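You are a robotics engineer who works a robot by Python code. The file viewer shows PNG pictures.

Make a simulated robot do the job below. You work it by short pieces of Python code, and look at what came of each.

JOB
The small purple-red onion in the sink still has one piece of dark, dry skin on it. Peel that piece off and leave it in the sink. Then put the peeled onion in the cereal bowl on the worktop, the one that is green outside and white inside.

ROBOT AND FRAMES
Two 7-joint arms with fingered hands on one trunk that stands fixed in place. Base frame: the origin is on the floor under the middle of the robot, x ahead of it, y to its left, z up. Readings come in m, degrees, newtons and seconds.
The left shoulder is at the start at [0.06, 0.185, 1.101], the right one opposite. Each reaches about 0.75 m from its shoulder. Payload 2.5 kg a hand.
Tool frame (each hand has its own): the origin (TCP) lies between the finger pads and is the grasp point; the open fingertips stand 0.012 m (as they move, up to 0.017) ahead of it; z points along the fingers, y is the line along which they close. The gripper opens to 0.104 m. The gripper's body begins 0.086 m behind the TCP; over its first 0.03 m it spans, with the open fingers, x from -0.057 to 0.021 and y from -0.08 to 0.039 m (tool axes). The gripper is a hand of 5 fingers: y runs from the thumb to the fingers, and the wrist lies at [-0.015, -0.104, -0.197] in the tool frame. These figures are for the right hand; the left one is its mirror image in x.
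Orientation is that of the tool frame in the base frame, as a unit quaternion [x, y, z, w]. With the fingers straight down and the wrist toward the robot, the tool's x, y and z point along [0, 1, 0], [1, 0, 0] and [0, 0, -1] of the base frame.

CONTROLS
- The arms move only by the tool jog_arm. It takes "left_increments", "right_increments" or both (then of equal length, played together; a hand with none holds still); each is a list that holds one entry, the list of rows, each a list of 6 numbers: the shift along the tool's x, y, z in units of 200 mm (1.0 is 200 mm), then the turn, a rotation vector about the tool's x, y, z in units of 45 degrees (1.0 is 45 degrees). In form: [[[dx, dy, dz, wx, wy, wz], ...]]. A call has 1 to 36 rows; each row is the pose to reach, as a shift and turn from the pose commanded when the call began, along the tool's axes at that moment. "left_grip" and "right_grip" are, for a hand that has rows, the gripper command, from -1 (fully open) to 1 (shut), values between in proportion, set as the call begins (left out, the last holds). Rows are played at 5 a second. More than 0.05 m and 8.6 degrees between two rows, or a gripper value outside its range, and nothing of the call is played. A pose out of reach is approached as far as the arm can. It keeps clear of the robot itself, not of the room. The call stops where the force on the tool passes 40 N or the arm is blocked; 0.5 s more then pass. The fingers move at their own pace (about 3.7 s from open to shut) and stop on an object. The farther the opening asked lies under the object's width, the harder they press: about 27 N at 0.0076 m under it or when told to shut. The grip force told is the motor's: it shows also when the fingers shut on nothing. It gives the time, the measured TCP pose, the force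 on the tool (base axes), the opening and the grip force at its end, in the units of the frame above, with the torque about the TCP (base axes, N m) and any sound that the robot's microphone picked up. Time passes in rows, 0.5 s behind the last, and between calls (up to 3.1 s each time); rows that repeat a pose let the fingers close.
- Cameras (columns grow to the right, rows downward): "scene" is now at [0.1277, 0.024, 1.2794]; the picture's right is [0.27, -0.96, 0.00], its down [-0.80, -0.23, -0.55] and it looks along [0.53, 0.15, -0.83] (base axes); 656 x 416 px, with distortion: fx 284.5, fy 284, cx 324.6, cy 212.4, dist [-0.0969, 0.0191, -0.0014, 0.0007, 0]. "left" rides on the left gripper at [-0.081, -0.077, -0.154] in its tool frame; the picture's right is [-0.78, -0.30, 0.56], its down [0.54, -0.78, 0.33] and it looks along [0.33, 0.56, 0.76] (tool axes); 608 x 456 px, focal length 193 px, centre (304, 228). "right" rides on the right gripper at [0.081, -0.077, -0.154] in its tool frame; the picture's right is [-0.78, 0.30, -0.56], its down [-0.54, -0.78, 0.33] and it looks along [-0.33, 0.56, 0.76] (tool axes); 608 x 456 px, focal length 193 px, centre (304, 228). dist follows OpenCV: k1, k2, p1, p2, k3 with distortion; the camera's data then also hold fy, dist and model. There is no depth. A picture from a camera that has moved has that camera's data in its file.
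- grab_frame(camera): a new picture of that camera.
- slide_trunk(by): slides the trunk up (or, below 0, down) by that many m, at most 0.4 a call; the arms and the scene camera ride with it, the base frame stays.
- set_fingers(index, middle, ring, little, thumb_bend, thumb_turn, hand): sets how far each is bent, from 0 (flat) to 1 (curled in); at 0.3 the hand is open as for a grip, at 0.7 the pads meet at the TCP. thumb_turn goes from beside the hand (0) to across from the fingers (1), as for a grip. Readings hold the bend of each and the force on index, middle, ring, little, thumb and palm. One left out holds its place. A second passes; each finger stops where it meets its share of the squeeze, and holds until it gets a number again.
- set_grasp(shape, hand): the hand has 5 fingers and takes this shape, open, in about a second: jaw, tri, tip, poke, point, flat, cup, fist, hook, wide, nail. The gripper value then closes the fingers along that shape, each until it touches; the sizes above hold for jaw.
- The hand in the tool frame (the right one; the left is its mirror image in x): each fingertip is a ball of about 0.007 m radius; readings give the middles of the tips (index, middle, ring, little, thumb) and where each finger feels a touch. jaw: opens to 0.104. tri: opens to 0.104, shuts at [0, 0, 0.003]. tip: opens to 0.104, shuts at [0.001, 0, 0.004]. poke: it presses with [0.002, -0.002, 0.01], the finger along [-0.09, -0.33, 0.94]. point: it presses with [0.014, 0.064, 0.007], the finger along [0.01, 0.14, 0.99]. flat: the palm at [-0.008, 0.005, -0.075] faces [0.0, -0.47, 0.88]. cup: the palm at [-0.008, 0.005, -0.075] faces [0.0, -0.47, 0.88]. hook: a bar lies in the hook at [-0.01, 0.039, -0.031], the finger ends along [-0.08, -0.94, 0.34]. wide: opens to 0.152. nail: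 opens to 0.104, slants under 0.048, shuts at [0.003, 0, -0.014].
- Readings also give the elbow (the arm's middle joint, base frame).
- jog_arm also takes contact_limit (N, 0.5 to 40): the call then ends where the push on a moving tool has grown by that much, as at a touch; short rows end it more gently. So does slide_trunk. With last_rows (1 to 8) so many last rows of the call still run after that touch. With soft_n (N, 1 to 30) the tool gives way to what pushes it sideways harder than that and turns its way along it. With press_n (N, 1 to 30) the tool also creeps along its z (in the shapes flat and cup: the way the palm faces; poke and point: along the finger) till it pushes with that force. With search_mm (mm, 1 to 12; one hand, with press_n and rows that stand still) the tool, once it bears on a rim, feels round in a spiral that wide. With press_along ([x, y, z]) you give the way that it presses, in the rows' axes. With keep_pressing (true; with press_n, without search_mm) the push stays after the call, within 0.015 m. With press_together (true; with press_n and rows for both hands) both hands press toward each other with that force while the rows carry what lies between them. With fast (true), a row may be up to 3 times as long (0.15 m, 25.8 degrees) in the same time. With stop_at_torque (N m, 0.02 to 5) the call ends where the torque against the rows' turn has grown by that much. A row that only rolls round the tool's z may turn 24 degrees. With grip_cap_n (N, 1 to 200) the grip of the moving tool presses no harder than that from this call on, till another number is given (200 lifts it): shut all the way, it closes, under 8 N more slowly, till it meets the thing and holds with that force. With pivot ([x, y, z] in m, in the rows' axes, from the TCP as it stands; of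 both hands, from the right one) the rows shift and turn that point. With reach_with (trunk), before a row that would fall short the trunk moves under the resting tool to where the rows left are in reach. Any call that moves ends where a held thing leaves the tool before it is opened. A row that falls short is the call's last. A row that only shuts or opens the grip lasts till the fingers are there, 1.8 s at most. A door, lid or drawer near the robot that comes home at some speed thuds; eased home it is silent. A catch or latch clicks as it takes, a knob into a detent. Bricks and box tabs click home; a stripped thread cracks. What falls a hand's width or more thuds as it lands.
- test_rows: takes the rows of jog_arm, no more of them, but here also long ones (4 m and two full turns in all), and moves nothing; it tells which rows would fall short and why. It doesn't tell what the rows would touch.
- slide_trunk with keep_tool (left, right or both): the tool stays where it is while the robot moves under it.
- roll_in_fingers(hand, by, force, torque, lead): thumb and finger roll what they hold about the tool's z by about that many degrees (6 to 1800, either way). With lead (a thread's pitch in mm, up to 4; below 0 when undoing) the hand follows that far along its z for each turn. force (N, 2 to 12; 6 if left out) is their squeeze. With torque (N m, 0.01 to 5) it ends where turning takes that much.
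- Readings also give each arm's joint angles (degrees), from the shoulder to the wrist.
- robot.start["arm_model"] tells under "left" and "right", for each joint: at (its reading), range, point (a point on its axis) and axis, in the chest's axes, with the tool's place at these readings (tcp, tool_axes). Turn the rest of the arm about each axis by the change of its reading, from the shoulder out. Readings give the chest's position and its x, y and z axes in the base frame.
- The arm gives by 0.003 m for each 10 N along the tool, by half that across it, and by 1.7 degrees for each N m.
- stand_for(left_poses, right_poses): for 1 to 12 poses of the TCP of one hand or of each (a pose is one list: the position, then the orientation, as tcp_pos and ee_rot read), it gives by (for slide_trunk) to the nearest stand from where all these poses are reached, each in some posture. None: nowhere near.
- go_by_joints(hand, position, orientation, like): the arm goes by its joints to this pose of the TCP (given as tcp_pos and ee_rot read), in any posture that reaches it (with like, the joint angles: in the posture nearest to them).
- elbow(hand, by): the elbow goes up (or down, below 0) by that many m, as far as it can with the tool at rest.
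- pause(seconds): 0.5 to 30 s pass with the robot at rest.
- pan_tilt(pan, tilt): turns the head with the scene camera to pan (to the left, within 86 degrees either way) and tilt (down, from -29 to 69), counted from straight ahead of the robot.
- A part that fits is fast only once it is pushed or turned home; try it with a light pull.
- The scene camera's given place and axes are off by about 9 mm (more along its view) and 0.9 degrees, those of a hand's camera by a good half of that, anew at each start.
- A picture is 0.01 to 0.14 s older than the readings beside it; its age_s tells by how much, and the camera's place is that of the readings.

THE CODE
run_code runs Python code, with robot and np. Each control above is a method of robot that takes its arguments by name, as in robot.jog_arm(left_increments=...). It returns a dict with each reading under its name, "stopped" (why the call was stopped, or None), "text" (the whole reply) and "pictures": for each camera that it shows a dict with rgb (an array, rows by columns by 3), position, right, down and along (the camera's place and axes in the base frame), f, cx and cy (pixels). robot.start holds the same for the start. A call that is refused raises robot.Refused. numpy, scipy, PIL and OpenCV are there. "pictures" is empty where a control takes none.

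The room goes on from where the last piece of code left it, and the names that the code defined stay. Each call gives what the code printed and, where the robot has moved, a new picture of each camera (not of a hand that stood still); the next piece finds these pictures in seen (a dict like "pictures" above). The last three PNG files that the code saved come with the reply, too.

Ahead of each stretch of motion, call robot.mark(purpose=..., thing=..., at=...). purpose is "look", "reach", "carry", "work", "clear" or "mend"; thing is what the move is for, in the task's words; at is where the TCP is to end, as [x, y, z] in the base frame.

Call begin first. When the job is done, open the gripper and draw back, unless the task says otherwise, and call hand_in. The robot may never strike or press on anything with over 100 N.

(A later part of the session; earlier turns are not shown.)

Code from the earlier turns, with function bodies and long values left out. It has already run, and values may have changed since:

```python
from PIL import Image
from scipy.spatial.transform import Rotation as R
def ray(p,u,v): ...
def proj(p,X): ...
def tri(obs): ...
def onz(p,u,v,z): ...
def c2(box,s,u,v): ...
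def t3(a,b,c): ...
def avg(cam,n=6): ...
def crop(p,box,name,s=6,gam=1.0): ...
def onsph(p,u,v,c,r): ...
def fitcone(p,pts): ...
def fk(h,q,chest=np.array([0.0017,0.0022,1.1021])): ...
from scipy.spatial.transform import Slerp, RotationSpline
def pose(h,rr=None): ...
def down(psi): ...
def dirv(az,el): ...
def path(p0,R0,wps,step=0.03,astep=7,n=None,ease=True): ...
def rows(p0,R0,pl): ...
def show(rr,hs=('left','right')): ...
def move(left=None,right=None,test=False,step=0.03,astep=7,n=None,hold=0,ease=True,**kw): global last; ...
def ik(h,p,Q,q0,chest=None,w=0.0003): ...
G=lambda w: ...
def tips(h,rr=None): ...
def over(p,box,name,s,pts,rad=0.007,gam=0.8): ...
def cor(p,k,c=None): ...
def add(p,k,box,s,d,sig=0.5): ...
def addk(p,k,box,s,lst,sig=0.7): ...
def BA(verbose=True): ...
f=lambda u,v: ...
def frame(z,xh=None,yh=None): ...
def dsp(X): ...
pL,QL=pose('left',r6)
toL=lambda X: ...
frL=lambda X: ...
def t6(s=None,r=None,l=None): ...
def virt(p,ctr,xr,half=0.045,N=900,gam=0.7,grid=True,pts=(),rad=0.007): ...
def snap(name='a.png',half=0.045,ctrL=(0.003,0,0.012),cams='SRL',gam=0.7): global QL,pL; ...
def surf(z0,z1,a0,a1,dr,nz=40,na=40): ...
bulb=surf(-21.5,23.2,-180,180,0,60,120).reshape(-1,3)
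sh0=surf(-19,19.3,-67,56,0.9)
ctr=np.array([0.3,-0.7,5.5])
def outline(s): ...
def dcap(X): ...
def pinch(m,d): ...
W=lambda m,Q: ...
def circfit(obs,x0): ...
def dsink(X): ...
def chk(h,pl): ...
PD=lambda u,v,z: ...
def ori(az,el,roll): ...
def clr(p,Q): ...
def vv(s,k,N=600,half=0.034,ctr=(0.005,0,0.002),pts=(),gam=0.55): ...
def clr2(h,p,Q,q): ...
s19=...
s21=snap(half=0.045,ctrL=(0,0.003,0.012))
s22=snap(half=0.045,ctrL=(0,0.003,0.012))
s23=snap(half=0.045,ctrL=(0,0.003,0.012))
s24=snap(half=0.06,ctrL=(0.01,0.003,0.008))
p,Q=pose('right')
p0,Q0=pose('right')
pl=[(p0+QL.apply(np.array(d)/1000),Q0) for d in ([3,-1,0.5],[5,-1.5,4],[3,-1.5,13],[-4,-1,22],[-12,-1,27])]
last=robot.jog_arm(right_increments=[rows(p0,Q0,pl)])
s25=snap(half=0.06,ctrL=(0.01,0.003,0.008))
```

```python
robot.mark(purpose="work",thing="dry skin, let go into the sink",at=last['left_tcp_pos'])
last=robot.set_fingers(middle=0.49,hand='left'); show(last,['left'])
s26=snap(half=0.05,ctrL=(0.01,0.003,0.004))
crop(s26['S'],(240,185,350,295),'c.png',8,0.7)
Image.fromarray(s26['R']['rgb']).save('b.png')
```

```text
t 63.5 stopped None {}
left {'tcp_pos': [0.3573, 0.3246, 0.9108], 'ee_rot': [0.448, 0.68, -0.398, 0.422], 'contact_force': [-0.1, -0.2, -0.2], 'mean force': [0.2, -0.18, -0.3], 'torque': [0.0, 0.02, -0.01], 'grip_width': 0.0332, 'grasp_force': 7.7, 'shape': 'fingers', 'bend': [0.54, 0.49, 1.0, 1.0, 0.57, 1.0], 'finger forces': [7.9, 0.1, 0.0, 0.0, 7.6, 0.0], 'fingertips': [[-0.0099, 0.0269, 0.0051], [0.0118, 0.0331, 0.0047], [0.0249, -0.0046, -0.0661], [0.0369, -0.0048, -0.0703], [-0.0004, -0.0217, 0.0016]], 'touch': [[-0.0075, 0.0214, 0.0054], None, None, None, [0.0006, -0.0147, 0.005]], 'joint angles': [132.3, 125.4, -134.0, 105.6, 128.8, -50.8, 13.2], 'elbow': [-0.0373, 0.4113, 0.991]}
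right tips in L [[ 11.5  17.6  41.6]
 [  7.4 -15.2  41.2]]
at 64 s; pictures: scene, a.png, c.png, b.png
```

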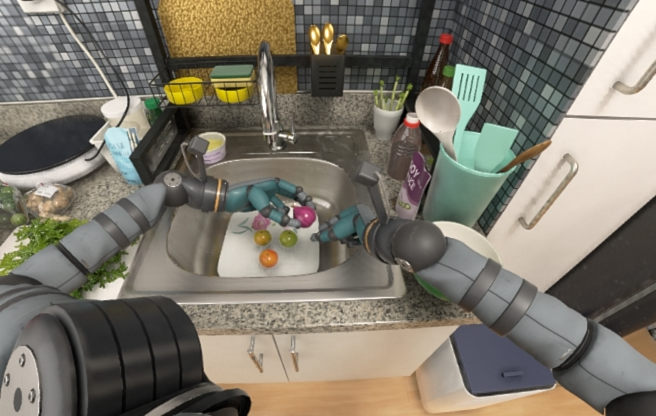

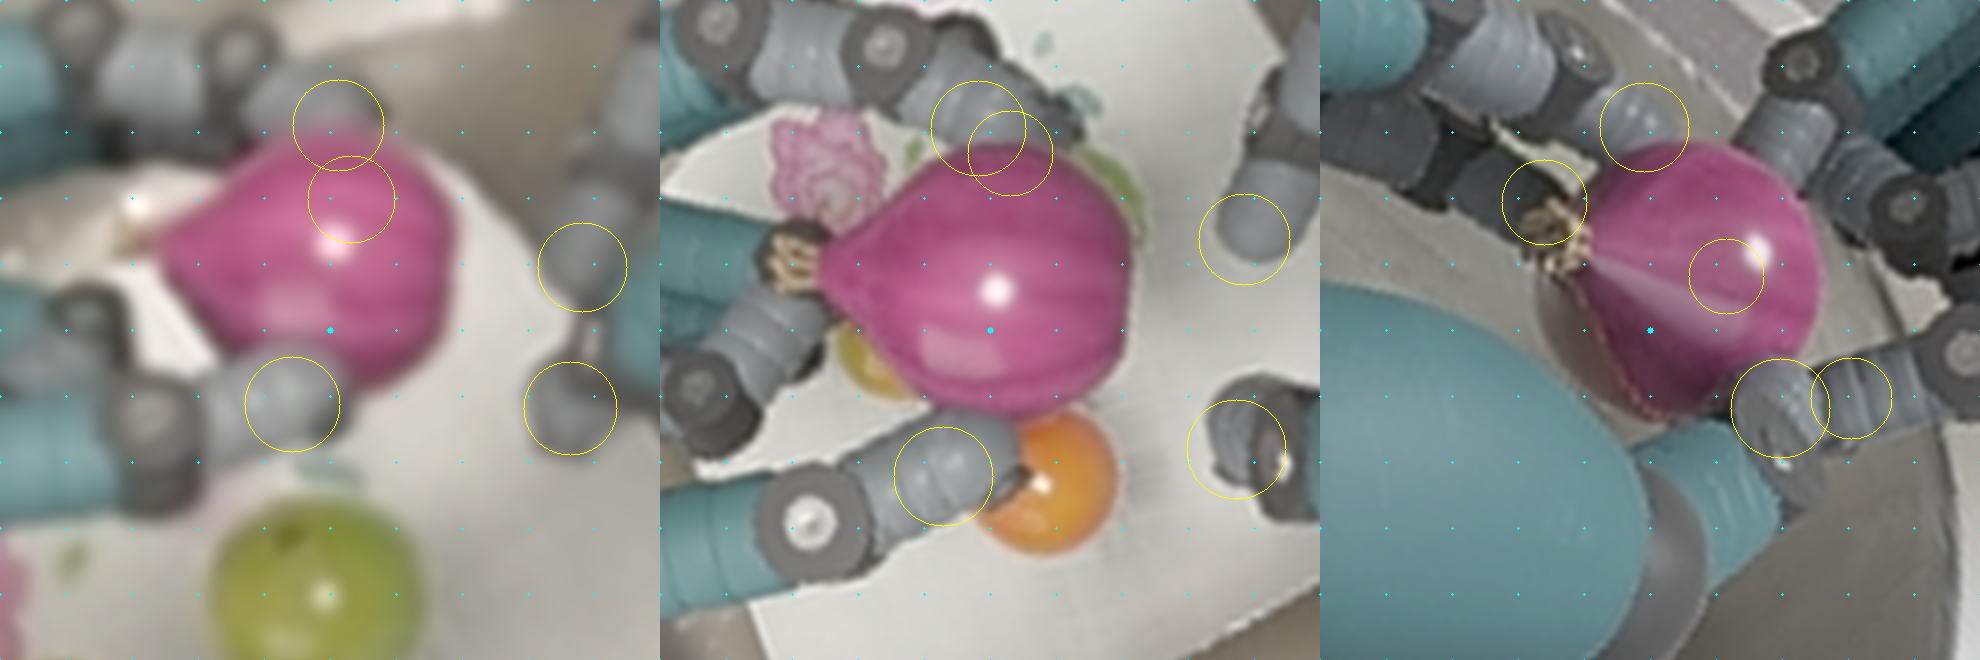

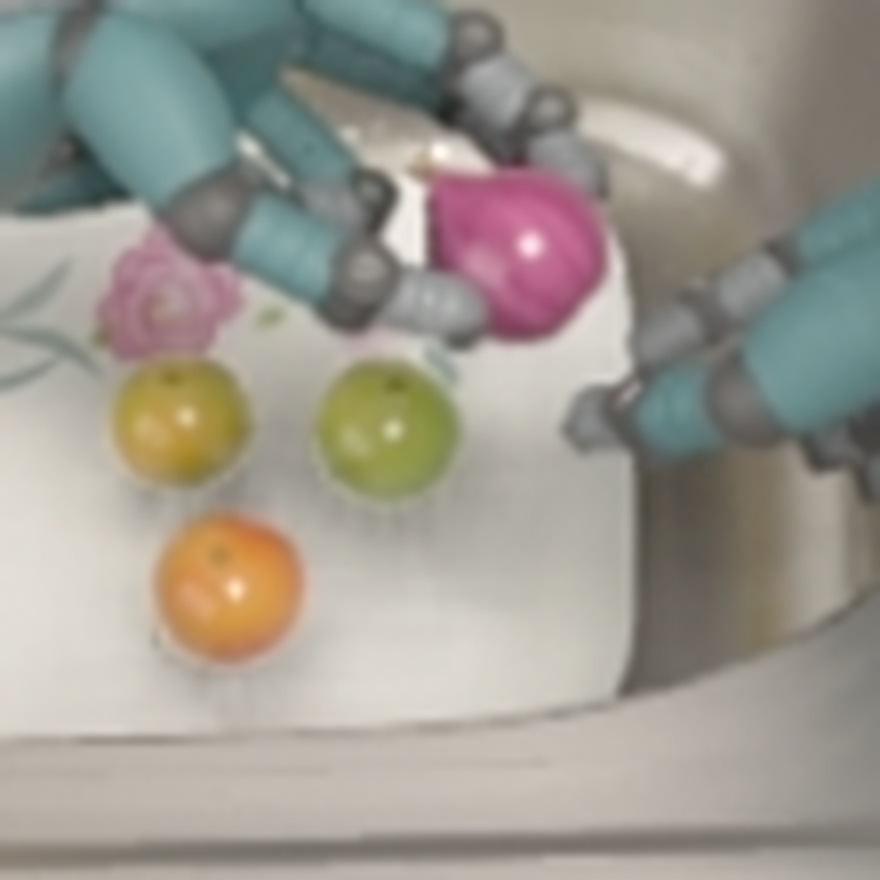

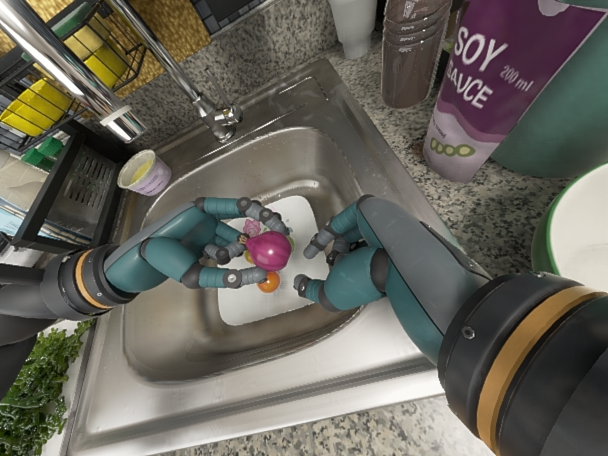

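```python
def segd(a,b,c,d):
    t=np.linspace(0,1,15)[:,None]; A=np.array(a)+(np.array(b)-np.array(a))*t; B=np.array(c)+(np.array(d)-np.array(c))*t
    return np.linalg.norm(A[:,None]-B[None],axis=2).min()
capsL=dict(th=((-0.2,-21.6,1.8),(-0.2,-31,-17),6.5),thn=((-0.2,-27,7),(-0.2,-28,4),3),ix=((-10,27,5),(-10,39,-4),6.3),ixn=((-10,31,9.5),(-10,34,7),3),ix2=((-10,39,-4),(-10,46,-31),7),md=((12,68,0),(12,64,-16),6.5))
capsR=lambda w:dict(ix=((0,w,4),(0,w+12.5,-5.5),5.8),ix2=((0,w+12.5,-5.5),(0,w*0.6+30,-32),7),th=((0,-w-1,3),(0,-w-9,-17),6.5),th2=((0,-w-9,-17),(0,-w*0.5-25,-45),8.3),cm=((-12,22,-22),(-10,0,-38),8))
oc=np.array([0.3,3.8,5.0]); Ro=R.from_euler('y',8,degrees=True)
print('neck dir',Ro.apply([0,0,-1]))
bulb2=Ro.apply(bulb-ctr)+oc; sh2=(Ro.apply((sh0-ctr).reshape(-1,3))+oc).reshape(sh0.shape)
def cfg(ang,b,m,tl=0.05):
    y=np.array([tl,np.cos(np.radians(ang)),-np.sin(np.radians(ang))]); y/=np.linalg.norm(y)
    z=np.array([np.sin(np.radians(b)),0,-np.cos(np.radians(b))]); z-=y*(z@y); return frame(z,yh=y)
for ang,m in ((8,(7.5,4,10.5)),(12,(7.5,4,9.5)),(16,(7.5,4,7.5))):
    m=np.array(m); Q=cfg(ang,56,m)
    for w in (23,28):
        cr={k:(m+Q.apply(a),m+Q.apply(b_),r_) for k,(a,b_,r_) in capsR(w).items()}
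        D=sorted((round(segd(a,b_,c_,d_)-r1-r2,1),k1,k2) for k1,(a,b_,r1) in cr.items() for k2,(c_,d_,r2) in capsL.items())
        print(ang,w,[(float(a),b_,c_) for a,b_,c_ in D[:4]],'bulb',{k:float(round(min(np.linalg.norm(bulb2-(a+(b_-a)*t),axis=1).min() for t in (0,.3,.6,1))-r_,1)) for k,(a,b_,r_) in cr.items()})
        if w==23:
            for k in ('ix','th'):
                X=cr[k][0]; P_=sh2.reshape(-1,3); j=np.linalg.norm(P_-X,axis=1).argmin(); print('     ',k,X.round(1),'to edge',(P_[j]-X).round(1))
Image.fromarray(np.hstack([virt(cor(s26[k],k),frL([0.003,0.004,0.005]),QL.apply([0,0,1]),0.034,660,0.55,pts=frL(np.vstack([outline(sh2),bulb2.reshape(60,120,3)[:,[30,90]].reshape(-1,3)])/1000),rad=0.0001) for k in 'SRL'])).save('a.png')
```

```text
neck dir [-0.1392  0.     -0.9903]
8 23 [(0.7, 'th', 'th'), (1.5, 'th', 'thn'), (3.5, 'ix2', 'ixn'), (4.2, 'ix2', 'ix')] bulb {'ix': -0.5, 'ix2': 9.3, 'th': -0.3, 'th2': 8.0, 'cm': 6.9}
      ix [12.  26.3  5.1] to edge [ 0.1 -5.1 -0.7]
      th [  8.8 -20.1  12.2] to edge [ 0.1  5.7 -1.4]
8 28 [(0.4, 'th', 'thn'), (1.5, 'th', 'th'), (5.5, 'ix2', 'ix2'), (6.1, 'ix2', 'ix')] bulb {'ix': 4.0, 'ix2': 14.2, 'th': 4.4, 'th2': 12.4, 'cm': 6.9}
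12 23 [(1.3, 'th', 'th'), (1.7, 'ix2', 'ix2'), (1.8, 'ix2', 'ix'), (2.3, 'th', 'thn')] bulb {'ix': -0.8, 'ix2': 8.9, 'th': -0.2, 'th2': 7.7, 'cm': 5.8}
      ix [12.  25.8  2.6] to edge [-0.2 -4.7 -0.1]
      th [  8.8 -19.9  12.9] to edge [ 0.1  5.5 -2.1]
12 28 [(1.3, 'th', 'thn'), (2.3, 'th', 'th'), (2.7, 'ix2', 'ix2'), (3.4, 'ix2', 'ix')] bulb {'ix': 3.8, 'ix2': 13.8, 'th': 4.4, 'th2': 12.3, 'cm': 5.8}
16 23 [(-2.0, 'ix2', 'ix2'), (-1.3, 'ix2', 'ix'), (1.1, 'th', 'th'), (2.1, 'ix2', 'ixn')] bulb {'ix': -0.7, 'ix2': 8.8, 'th': -0.6, 'th2': 6.8, 'cm': 4.2}
      ix [12.  25.3 -0.9] to edge [-0.8 -4.4  0.4]
      th [  8.8 -19.6  12.6] to edge [ 0.1  5.2 -1.8]
16 28 [(-0.4, 'ix2', 'ix2'), (0.3, 'ix2', 'ix'), (1.5, 'th', 'thn'), (2.2, 'th', 'th')] bulb {'ix': 3.9, 'ix2': 13.7, 'th': 4.1, 'th2': 11.4, 'cm': 4.2}
at 64 s; pictures: a.png
```

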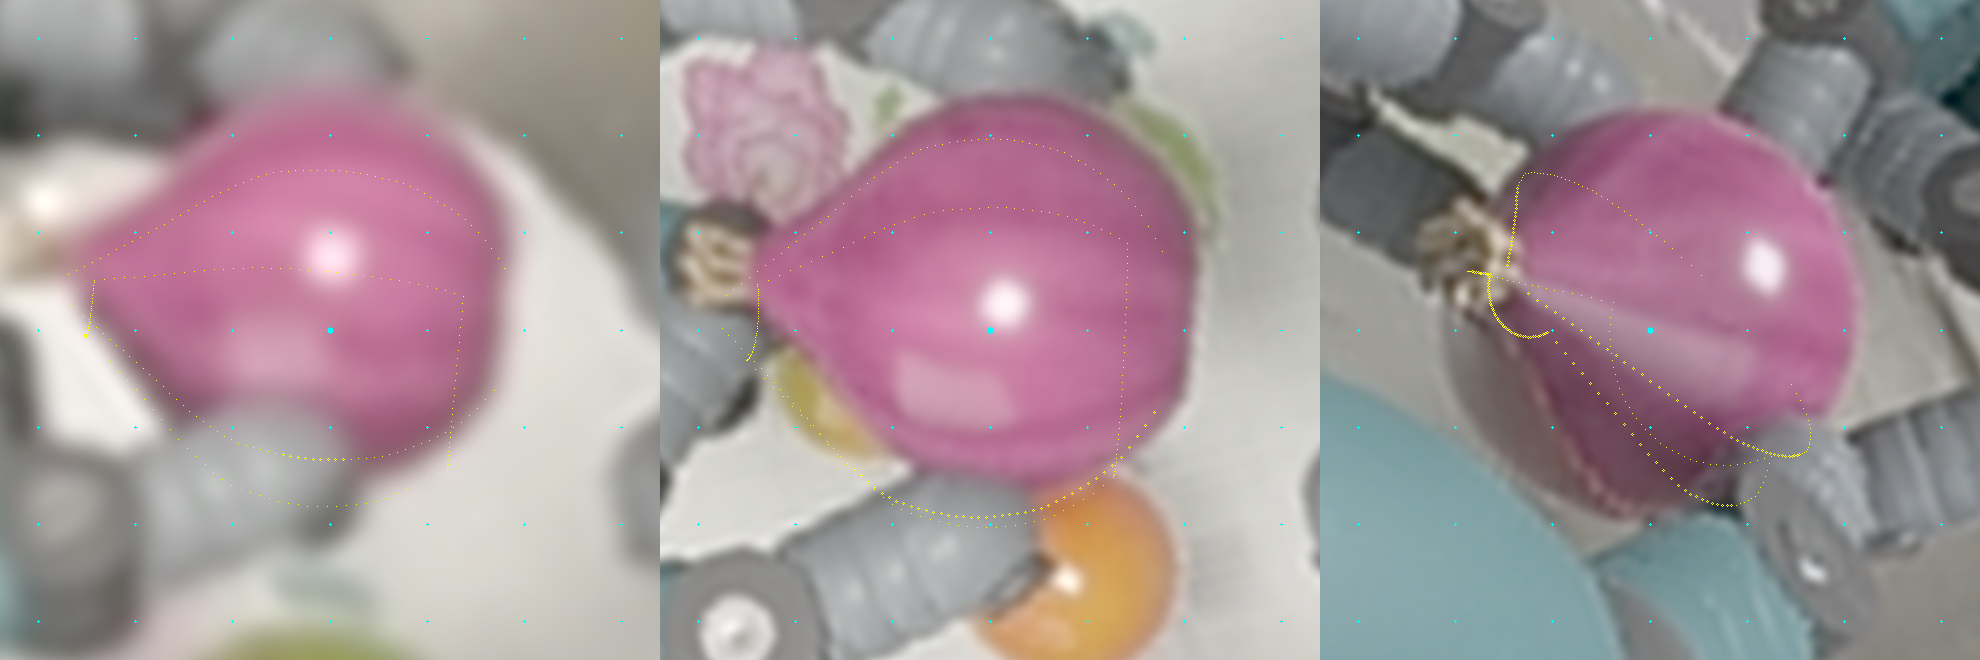

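```python
Image.fromarray(np.vstack([np.hstack([vv(s,k,ctr=(0,0.003,0.005)) for s in (s19,s21,s26)]) for k in 'SL'])).save('a.png')
Image.fromarray(np.hstack([vv(s,'L',ctr=(0,0.003,0.005),gam=0.45) for s in (s22,s23,s25)])).save('b.png')
for k in 'SRL': print(k,toL(cor(s26[k],k)['position']))
```

```text
S [-0.3732 -0.3602  0.0687]
R [-0.1802 -0.0576  0.0522]
L [-0.0754 -0.0772 -0.1514]
at 64 s; pictures: a.png, b.png
```

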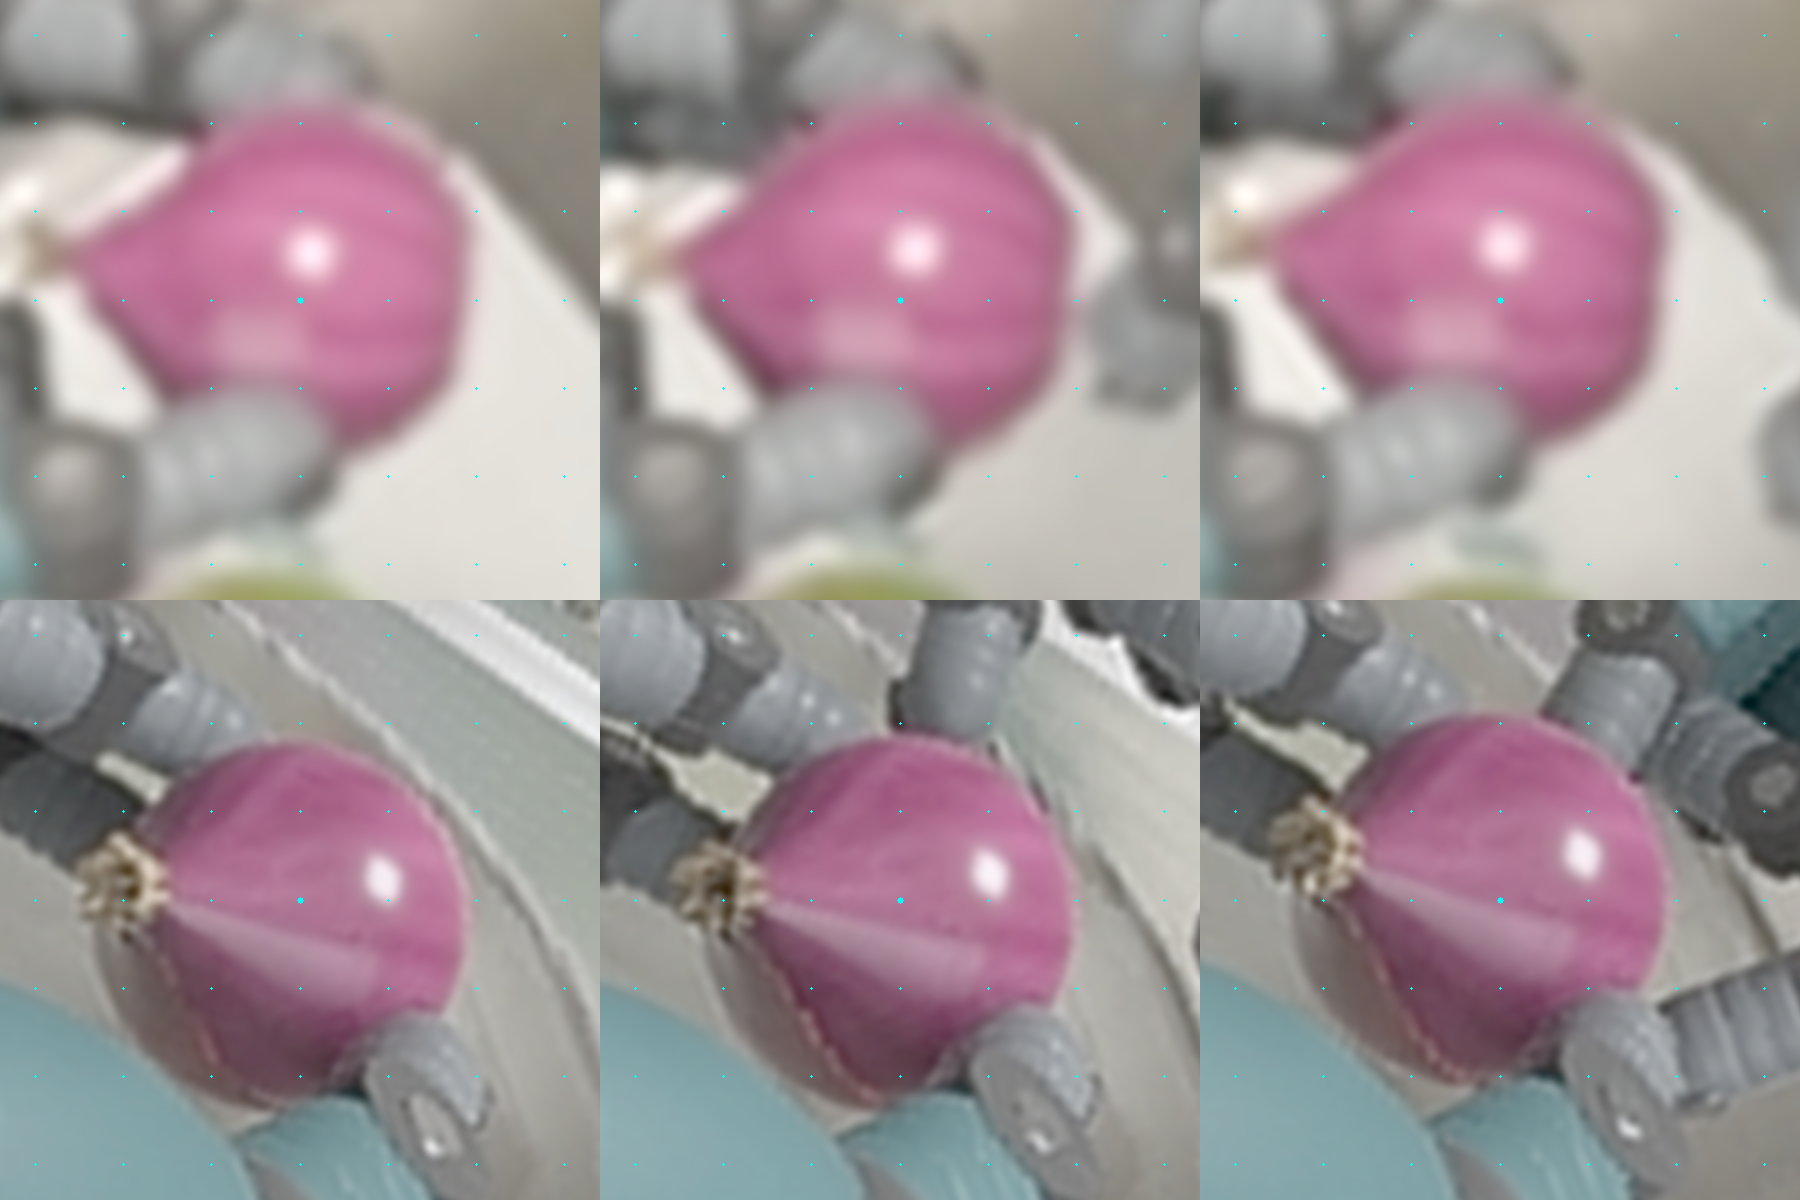

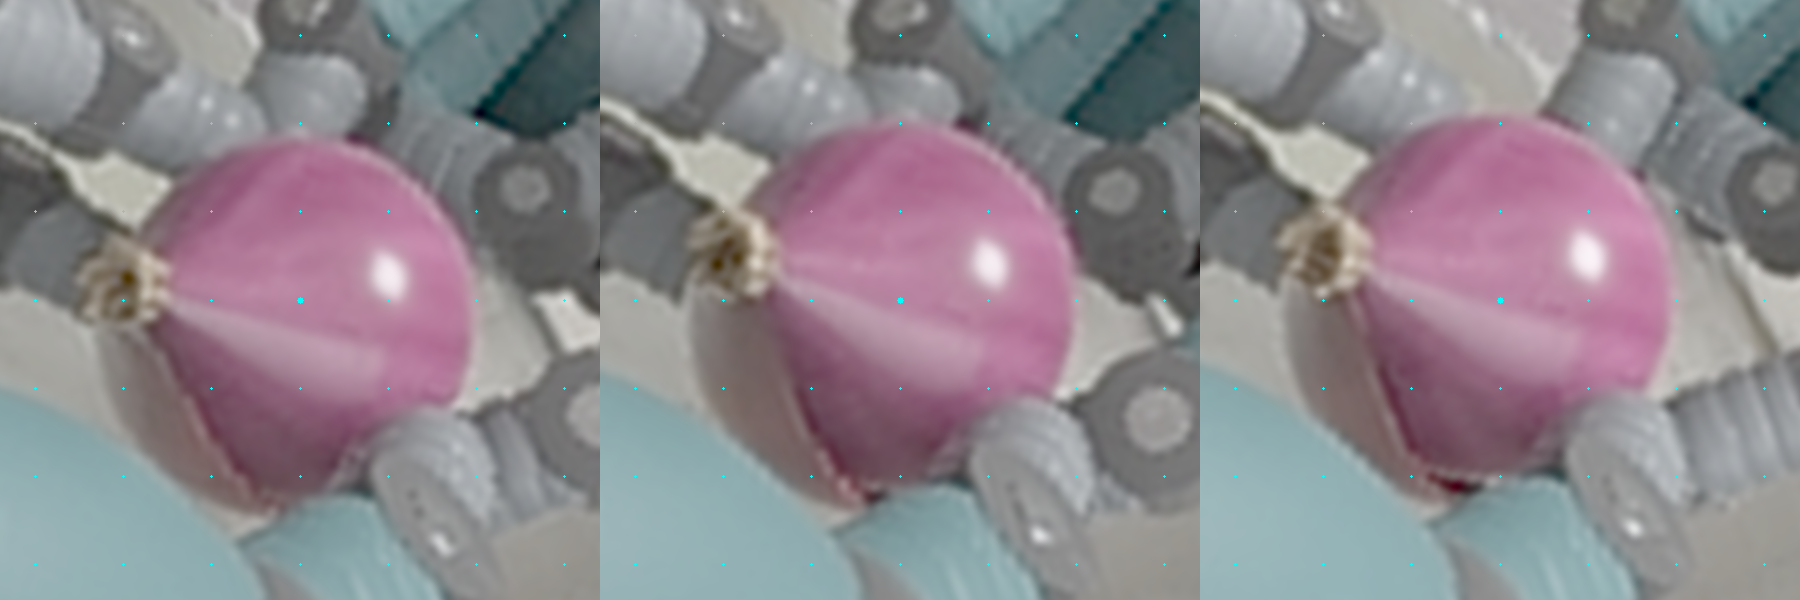

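```python
QE=QL*cfg(10,56,None,0.025); mE=np.array([8.3,3.8,9.2])
robot.mark(purpose="reach",thing="dry skin on the onion",at=[float(x) for x in W(mE,QE)[0]])
last=robot.set_fingers(middle=0.22,hand='left'); show(last,['left'])
pL,QL=pose('left'); QE=QL*cfg(10,56,None,0.025)
p0,Q0=pose('right'); Qm=Slerp([0,1],R.concatenate([Q0,QE]))
pl=[W([9,2,40],Qm(.15)),W([8.8,3,37],Qm(.35)),W([8.6,3.8,33],Qm(.6)),W([8.5,3.8,27],Qm(.85)),W([8.4,3.8,20],QE),W([8.3,3.8,13.5],QE),W(mE,QE)]
print([round(clr2('right',p,Q,np.array(last['right_joint angles'])),3) for p,Q in pl])
last=robot.jog_arm(right_increments=[rows(p0,Q0,pl)],right_grip=G(0.043)); show(last)
s27=snap(half=0.045,ctrL=(0.005,0.004,0.006))
```

```text
t 64.5 stopped None {}
left {'tcp_pos': [0.3573, 0.3246, 0.9108], 'ee_rot': [0.448, 0.68, -0.398, 0.422], 'contact_force': [1.0, 0.5, -0.3], 'mean force': [-0.16, 0.09, -0.28], 'torque': [0.04, -0.01, 0.0], 'grip_width': 0.0332, 'grasp_force': 8.1, 'shape': 'fingers', 'bend': [0.54, 0.32, 1.0, 1.0, 0.58, 1.0], 'finger forces': [8.2, 0.0, 0.0, 0.0, 7.7, 0.0], 'fingertips': [[-0.0099, 0.0269, 0.0051], [0.0111, 0.057, 0.0059], [0.0249, -0.0046, -0.0661], [0.0369, -0.0048, -0.0703], [-0.0006, -0.0203, 0.0026]], 'touch': [[-0.008, 0.0222, 0.0049], None, None, None, [0.0006, -0.0151, 0.0031]], 'joint angles': [132.3, 125.4, -134.0, 105.6, 128.8, -50.8, 13.2], 'elbow': [-0.0373, 0.4113, 0.991]}
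[np.float64(0.007), np.float64(0.009), np.float64(0.013), np.float64(0.018), np.float64(0.023), np.float64(0.026), np.float64(0.028)]
t 66.3 stopped None {}
left {'tcp_pos': [0.3569, 0.3256, 0.9125], 'ee_rot': [0.448, 0.68, -0.398, 0.422], 'contact_force': [-0.8, 0.8, 0.2], 'torque': [0.01, 0.03, -0.05], 'grip_width': 0.0332, 'grasp_force': 8.6, 'shape': 'fingers', 'bend': [0.54, 0.29, 1.0, 1.0, 0.58, 1.0], 'finger forces': [8.2, 0.0, 0.0, 0.0, 9.0, 0.0], 'fingertips': [[-0.0099, 0.0269, 0.0051], [0.0102, 0.06, 0.0057], [0.0249, -0.0046, -0.0661], [0.0369, -0.0048, -0.0703], [-0.0006, -0.0203, 0.0026]], 'touch': [[-0.0076, 0.0236, 0.0052], None, None, None, [0.0012, -0.0158, 0.0043]], 'joint angles': [132.3, 125.4, -133.9, 105.6, 128.8, -50.9, 13.2], 'elbow': [-0.0365, 0.4128, 0.9912]}
right {'tcp_pos': [0.3642, 0.3173, 0.9019], 'ee_rot': [0.494, 0.739, 0.191, -0.417], 'contact_force': [0.7, -1.7, 0.9], 'torque': [0.04, 0.0, 0.0], 'grip_width': 0.0434, 'grasp_force': 0.0, 'shape': 'tip', 'bend': [0.53, 0.93, 0.95, 0.96, 0.53, 1.0], 'finger forces': [0.0, 0.1, 0.0, 0.0, 0.0, 0.1], 'fingertips': [[0.0, 0.0286, 0.0036], [-0.0092, -0.0033, -0.0466], [-0.0245, -0.0071, -0.0547], [-0.0357, -0.0083, -0.0602], [-0.0009, -0.0298, 0.003]], 'touch': [None, None, None, None, [0.0057, -0.0261, 0.0036]], 'joint angles': [75.4, -7.6, -90.8, 77.7, -118.9, 31.8, -89.8], 'elbow': [0.3124, -0.1326, 1.0347]}
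right tips in L [[  9.6  34.1   5.9]
 [  8.1 -23.3  16.8]]
at 66 s; pictures: scene, right, a.png
```

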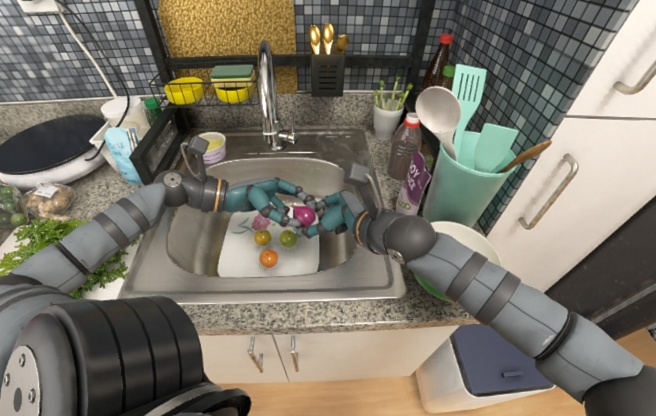

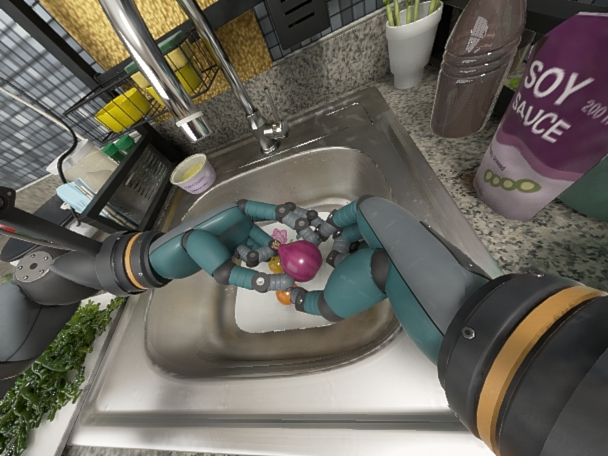

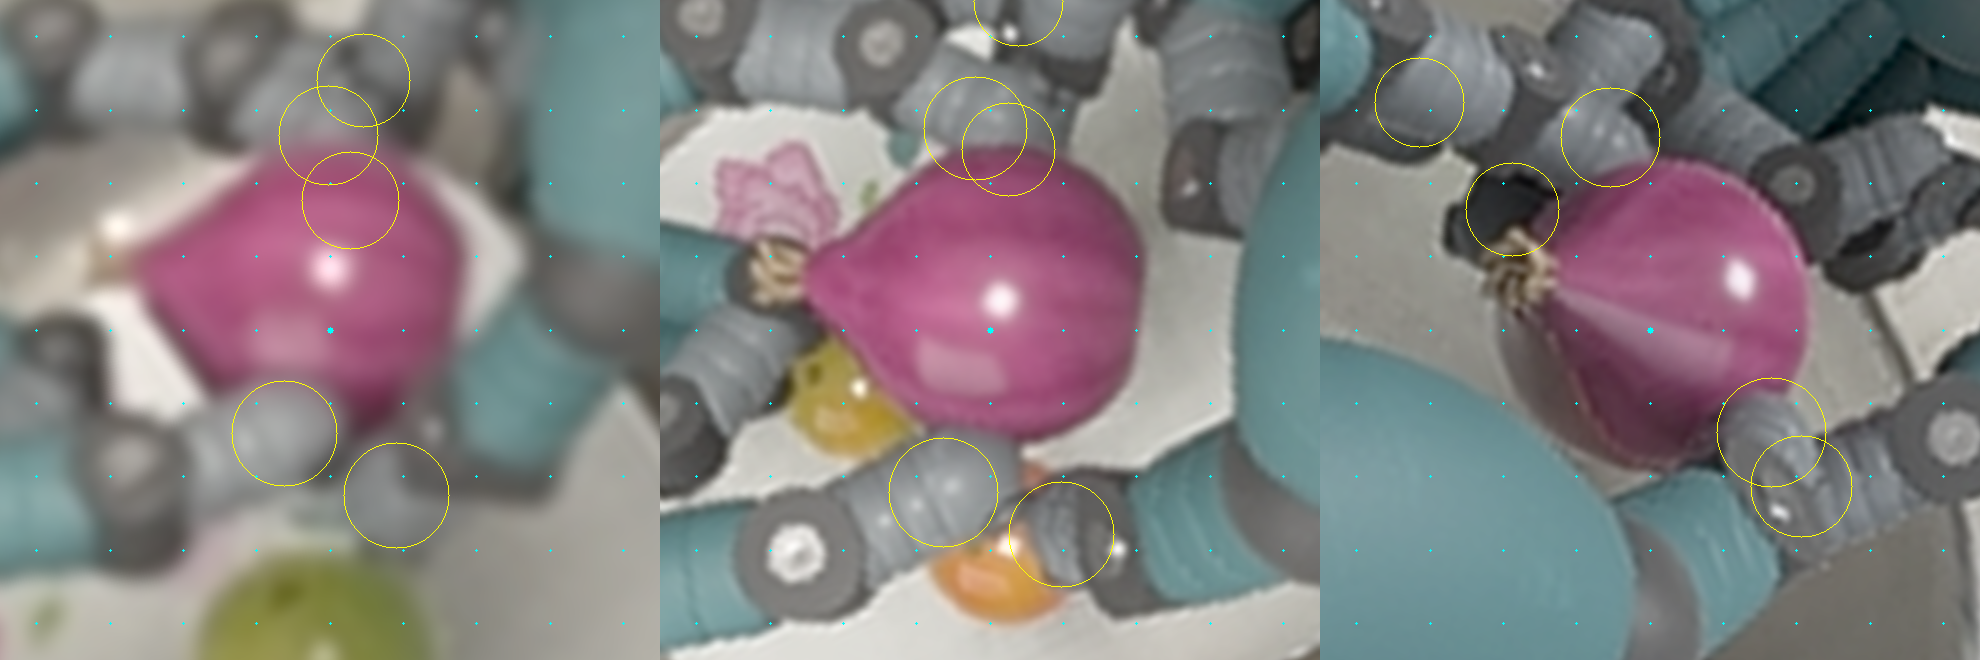

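```python
robot.mark(purpose="work",thing="dry skin on the onion",at=last['right_tcp_pos'])
last=robot.jog_arm(right_increments=[[[0.]*6]*3],right_grip=G(0.022),grip_cap_n=3); show(last)
s28=snap(half=0.045,ctrL=(0.005,0.004,0.006))
p,Q=pose('right')
print([ (toL(p+Q.apply(t))*1000).round(1) for t in last.get('right_touch',[]) if t])
```

```text
t 67.5 stopped None {}
left {'tcp_pos': [0.3567, 0.3253, 0.9127], 'ee_rot': [0.449, 0.681, -0.398, 0.421], 'contact_force': [-1.3, 1.0, 1.3], 'mean force': [-1.13, 0.66, 0.84], 'torque': [0.04, 0.02, -0.04], 'grip_width': 0.0332, 'grasp_force': 9.2, 'shape': 'fingers', 'bend': [0.54, 0.29, 1.0, 1.0, 0.58, 1.0], 'finger forces': [9.2, 0.1, 0.1, 0.0, 9.4, 0.0], 'fingertips': [[-0.0099, 0.0269, 0.0051], [0.0102, 0.06, 0.0057], [0.0249, -0.0046, -0.0661], [0.0369, -0.0048, -0.0703], [-0.0003, -0.0202, 0.0021]], 'touch': [[-0.0082, 0.0235, 0.0065], None, None, None, [-0.0001, -0.016, 0.0037]], 'joint angles': [132.2, 125.4, -133.8, 105.6, 128.8, -50.9, 13.2], 'elbow': [-0.0379, 0.4126, 0.9927]}
right {'tcp_pos': [0.3642, 0.3172, 0.9016], 'ee_rot': [0.494, 0.738, 0.191, -0.418], 'contact_force': [1.2, -0.6, -0.5], 'mean force': [1.2, -0.93, -0.38], 'torque': [-0.01, 0.02, 0.01], 'grip_width': 0.0303, 'grasp_force': 3.3, 'shape': 'tip', 'bend': [0.57, 0.97, 0.98, 1.0, 0.58, 1.0], 'finger forces': [2.5, 0.0, 0.0, 0.1, 3.3, 0.1], 'fingertips': [[0.0001, 0.0234, 0.004], [-0.0078, -0.0032, -0.0528], [-0.0247, -0.0058, -0.0602], [-0.0364, -0.0071, -0.0669], [-0.0006, -0.0229, 0.0025]], 'touch': [[0.0023, 0.0177, 0.0031], None, None, None, [0.0018, -0.0196, 0.0031]], 'joint angles': [75.3, -7.6, -90.8, 77.7, -118.9, 31.8, -89.8], 'elbow': [0.3158, -0.1287, 1.0335]}
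right tips in L [[ 10.2  29.2   6.5]
 [  8.1 -16.1  15.7]]
[array([ 8.1, 23.4,  6.2]), array([  7.3, -13.3,  12.9])]
at 68 s; pictures: scene, right, a.png
```

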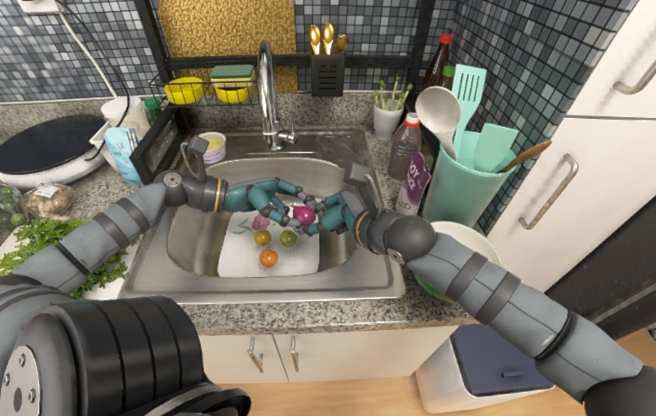

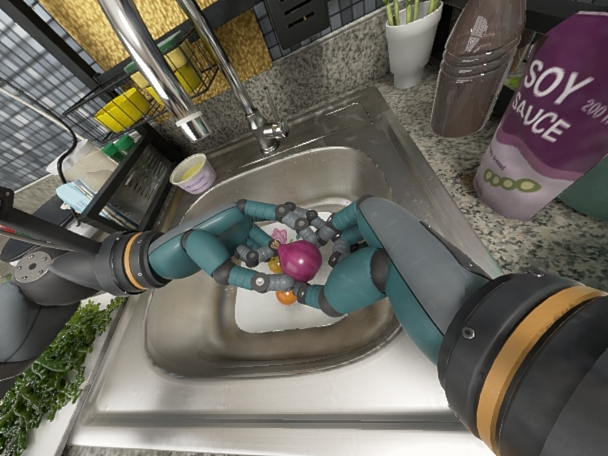

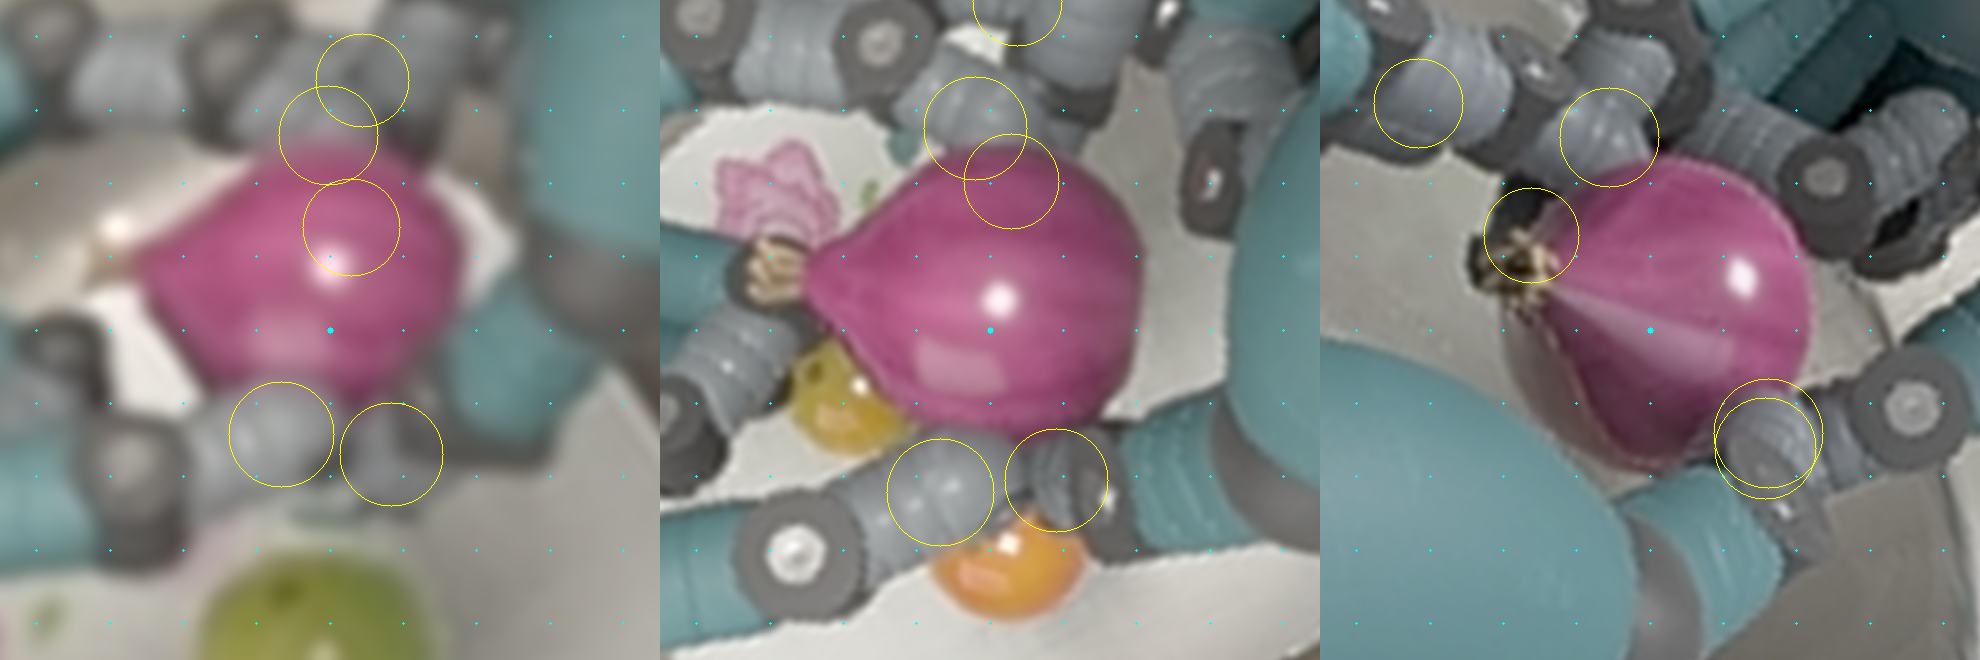

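```python
p0,Q0=pose('right')
pl=[(p0+QL.apply(np.array(d)/1000),Q0) for d in ([1.5,0,0],[3,0,-0.2],[5,0,-0.5],[7,0,-0.8],[9,0,-1.1])]
robot.mark(purpose="work",thing="dry skin on the onion",at=[float(x) for x in pl[-1][0]])
last=robot.jog_arm(right_increments=[rows(p0,Q0,pl)],contact_limit=7); show(last)
s29=snap(half=0.045,ctrL=(0.008,0.004,0.006))
p,Q=pose('right')
print([ (toL(p+Q.apply(t))*1000).round(1) for t in last.get('right_touch',[]) if t])
```

```text
t 69.0 stopped None {}
left {'tcp_pos': [0.357, 0.3258, 0.9122], 'ee_rot': [0.448, 0.68, -0.398, 0.422], 'contact_force': [0.8, 0.5, -1.5], 'torque': [-0.01, 0.0, 0.02], 'grip_width': 0.0332, 'grasp_force': 8.2, 'shape': 'fingers', 'bend': [0.54, 0.29, 1.0, 1.0, 0.58, 1.0], 'finger forces': [8.1, 0.0, 0.0, 0.0, 7.7, 0.1], 'fingertips': [[-0.0099, 0.0269, 0.0051], [0.0102, 0.06, 0.0057], [0.0249, -0.0046, -0.0661], [0.0369, -0.0048, -0.0703], [-0.0005, -0.0205, 0.002]], 'touch': [[-0.008, 0.0231, 0.0052], None, None, None, [0.0003, -0.0156, 0.0043]], 'joint angles': [132.2, 125.4, -133.9, 105.7, 128.8, -50.8, 13.2], 'elbow': [-0.0355, 0.4161, 0.9919]}
right {'tcp_pos': [0.3612, 0.3218, 0.8935], 'ee_rot': [0.494, 0.738, 0.191, -0.418], 'contact_force': [-0.1, 0.0, -0.3], 'torque': [0.02, 0.01, 0.03], 'grip_width': 0.0255, 'grasp_force': 3.0, 'shape': 'tip', 'bend': [0.6, 0.97, 0.99, 1.0, 0.6, 1.0], 'finger forces': [0.7, 0.0, 0.0, 0.0, 0.6, 0.0], 'fingertips': [[0.0003, 0.0196, 0.0035], [-0.0078, -0.0032, -0.0528], [-0.0253, -0.0065, -0.0618], [-0.0369, -0.0066, -0.0674], [-0.0008, -0.019, 0.0029]], 'touch': [[0.0036, 0.0145, 0.0004], None, None, None, [0.0019, -0.0154, -0.0023]], 'joint angles': [74.3, -8.4, -91.4, 76.5, -119.9, 31.0, -89.7], 'elbow': [0.3146, -0.1263, 1.0283]}
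right tips in L [[ 18.6  24.8   5.3]
 [ 17.6 -13.1  13. ]]
[array([14. , 19.7,  5.1]), array([11.9, -9.3, 13. ])]
at 69 s; pictures: scene, right, a.png
```

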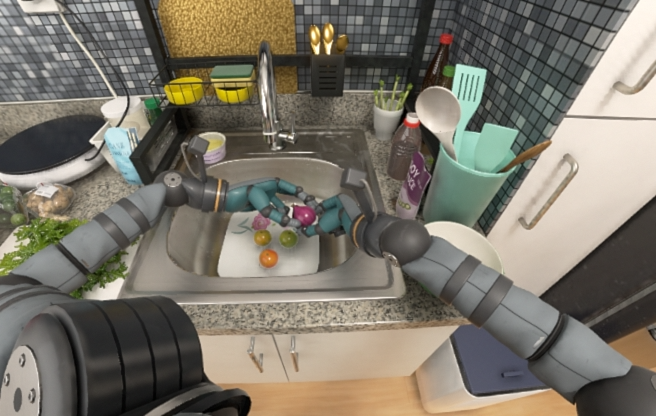

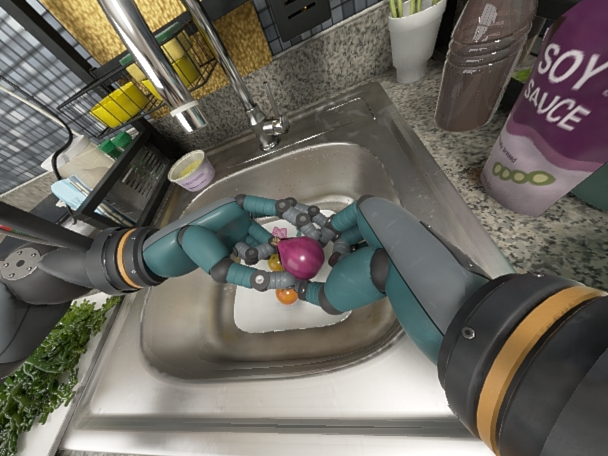

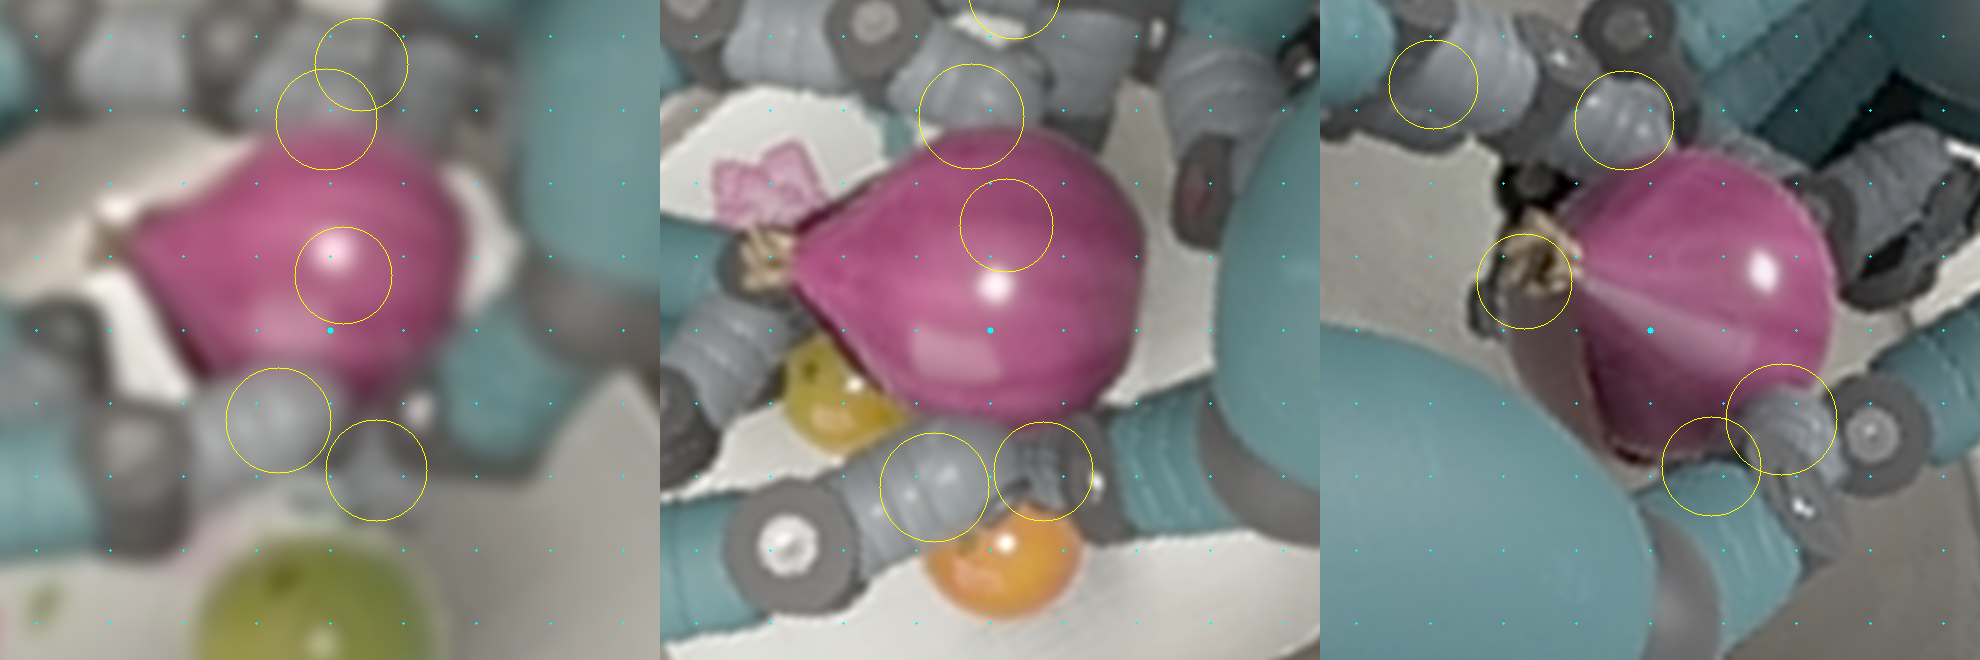

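```python
p0,Q0=pose('right'); QE=QL*cfg(13,56,None,0.025); mE=np.array([7.6,5.6,10.0])
pl=[W([18,5.8,9.6],Q0),W([16.5,5.8,10.5],QE),W([13,5.7,11],QE),W([9.5,5.6,11],QE),W(mE+[0,0,0.6],QE)]
robot.mark(purpose="mend",thing="dry skin on the onion",at=[float(x) for x in pl[-1][0]])
last=robot.jog_arm(right_increments=[rows(p0,Q0,pl)],left_increments=[[[0.]*6]*len(pl)],right_grip=G(0.038),grip_cap_n=22); show(last)
last=robot.set_fingers(index=0.66,thumb_bend=0.68,hand='left'); show(last,['left'])
s30=snap(half=0.045,ctrL=(0.008,0.004,0.006))
```

```text
t 70.5 stopped None {}
left {'tcp_pos': [0.3569, 0.3259, 0.9121], 'ee_rot': [0.448, 0.68, -0.398, 0.422], 'contact_force': [-0.3, -0.8, -0.5], 'torque': [-0.02, 0.03, -0.02], 'grip_width': 0.0332, 'grasp_force': 8.1, 'shape': 'fingers', 'bend': [0.54, 0.22, 1.0, 1.0, 0.58, 1.0], 'finger forces': [8.2, 0.0, 0.0, 0.0, 7.9, 0.1], 'fingertips': [[-0.0099, 0.0269, 0.0051], [0.0106, 0.0722, 0.0002], [0.0249, -0.0046, -0.0661], [0.0369, -0.0048, -0.0703], [-0.0005, -0.0205, 0.002]], 'touch': [[-0.008, 0.0232, 0.0051], None, None, None, [0.0002, -0.0154, 0.0035]], 'joint angles': [132.2, 125.4, -133.9, 105.7, 128.8, -50.8, 13.2], 'elbow': [-0.0377, 0.4154, 0.9911]}
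right {'tcp_pos': [0.3659, 0.3159, 0.903], 'ee_rot': [0.466, 0.756, 0.19, -0.418], 'contact_force': [-0.3, 0.4, -0.1], 'torque': [-0.04, -0.01, 0.01], 'grip_width': 0.0392, 'grasp_force': 0.1, 'shape': 'tip', 'bend': [0.55, 0.93, 0.96, 0.96, 0.55, 1.0], 'finger forces': [0.0, 0.1, 0.0, 0.1, 0.0, 0.0], 'fingertips': [[-0.0002, 0.0262, 0.0041], [-0.0075, -0.0047, -0.0466], [-0.0249, -0.006, -0.0571], [-0.0359, -0.0083, -0.0622], [-0.0016, -0.0259, 0.0022]], 'touch': [[0.0027, 0.0311, -0.0175], None, None, None, None], 'joint angles': [76.3, -7.4, -91.8, 75.4, -110.4, 28.4, -99.9], 'elbow': [0.3165, -0.1317, 1.0366]}
t 71.7 stopped None {}
left {'tcp_pos': [0.3566, 0.3263, 0.9127], 'ee_rot': [0.449, 0.68, -0.398, 0.422], 'contact_force': [-2.0, 0.3, 3.4], 'mean force': [-1.34, 0.58, 1.05], 'torque': [-0.02, -0.05, -0.06], 'grip_width': 0.0332, 'grasp_force': 6.9, 'shape': 'fingers', 'bend': [0.51, 0.22, 1.0, 1.0, 0.68, 1.0], 'finger forces': [7.8, 0.1, 0.1, 0.0, 7.7, 0.0], 'fingertips': [[-0.0066, 0.0294, 0.0071], [0.0106, 0.0722, 0.0002], [0.0249, -0.0046, -0.0661], [0.0369, -0.0048, -0.0703], [-0.001, -0.0192, 0.0066]], 'touch': [[-0.0054, 0.0262, 0.0083], None, None, None, [0.0018, -0.0162, 0.0088]], 'joint angles': [132.3, 125.4, -133.8, 105.5, 128.9, -51.1, 13.1], 'elbow': [-0.0377, 0.4154, 0.9911]}
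right tips in L [[  8.   34.1   7.8]
 [  7.3 -18.6  22. ]]
at 72 s; pictures: scene, right, a.png
```

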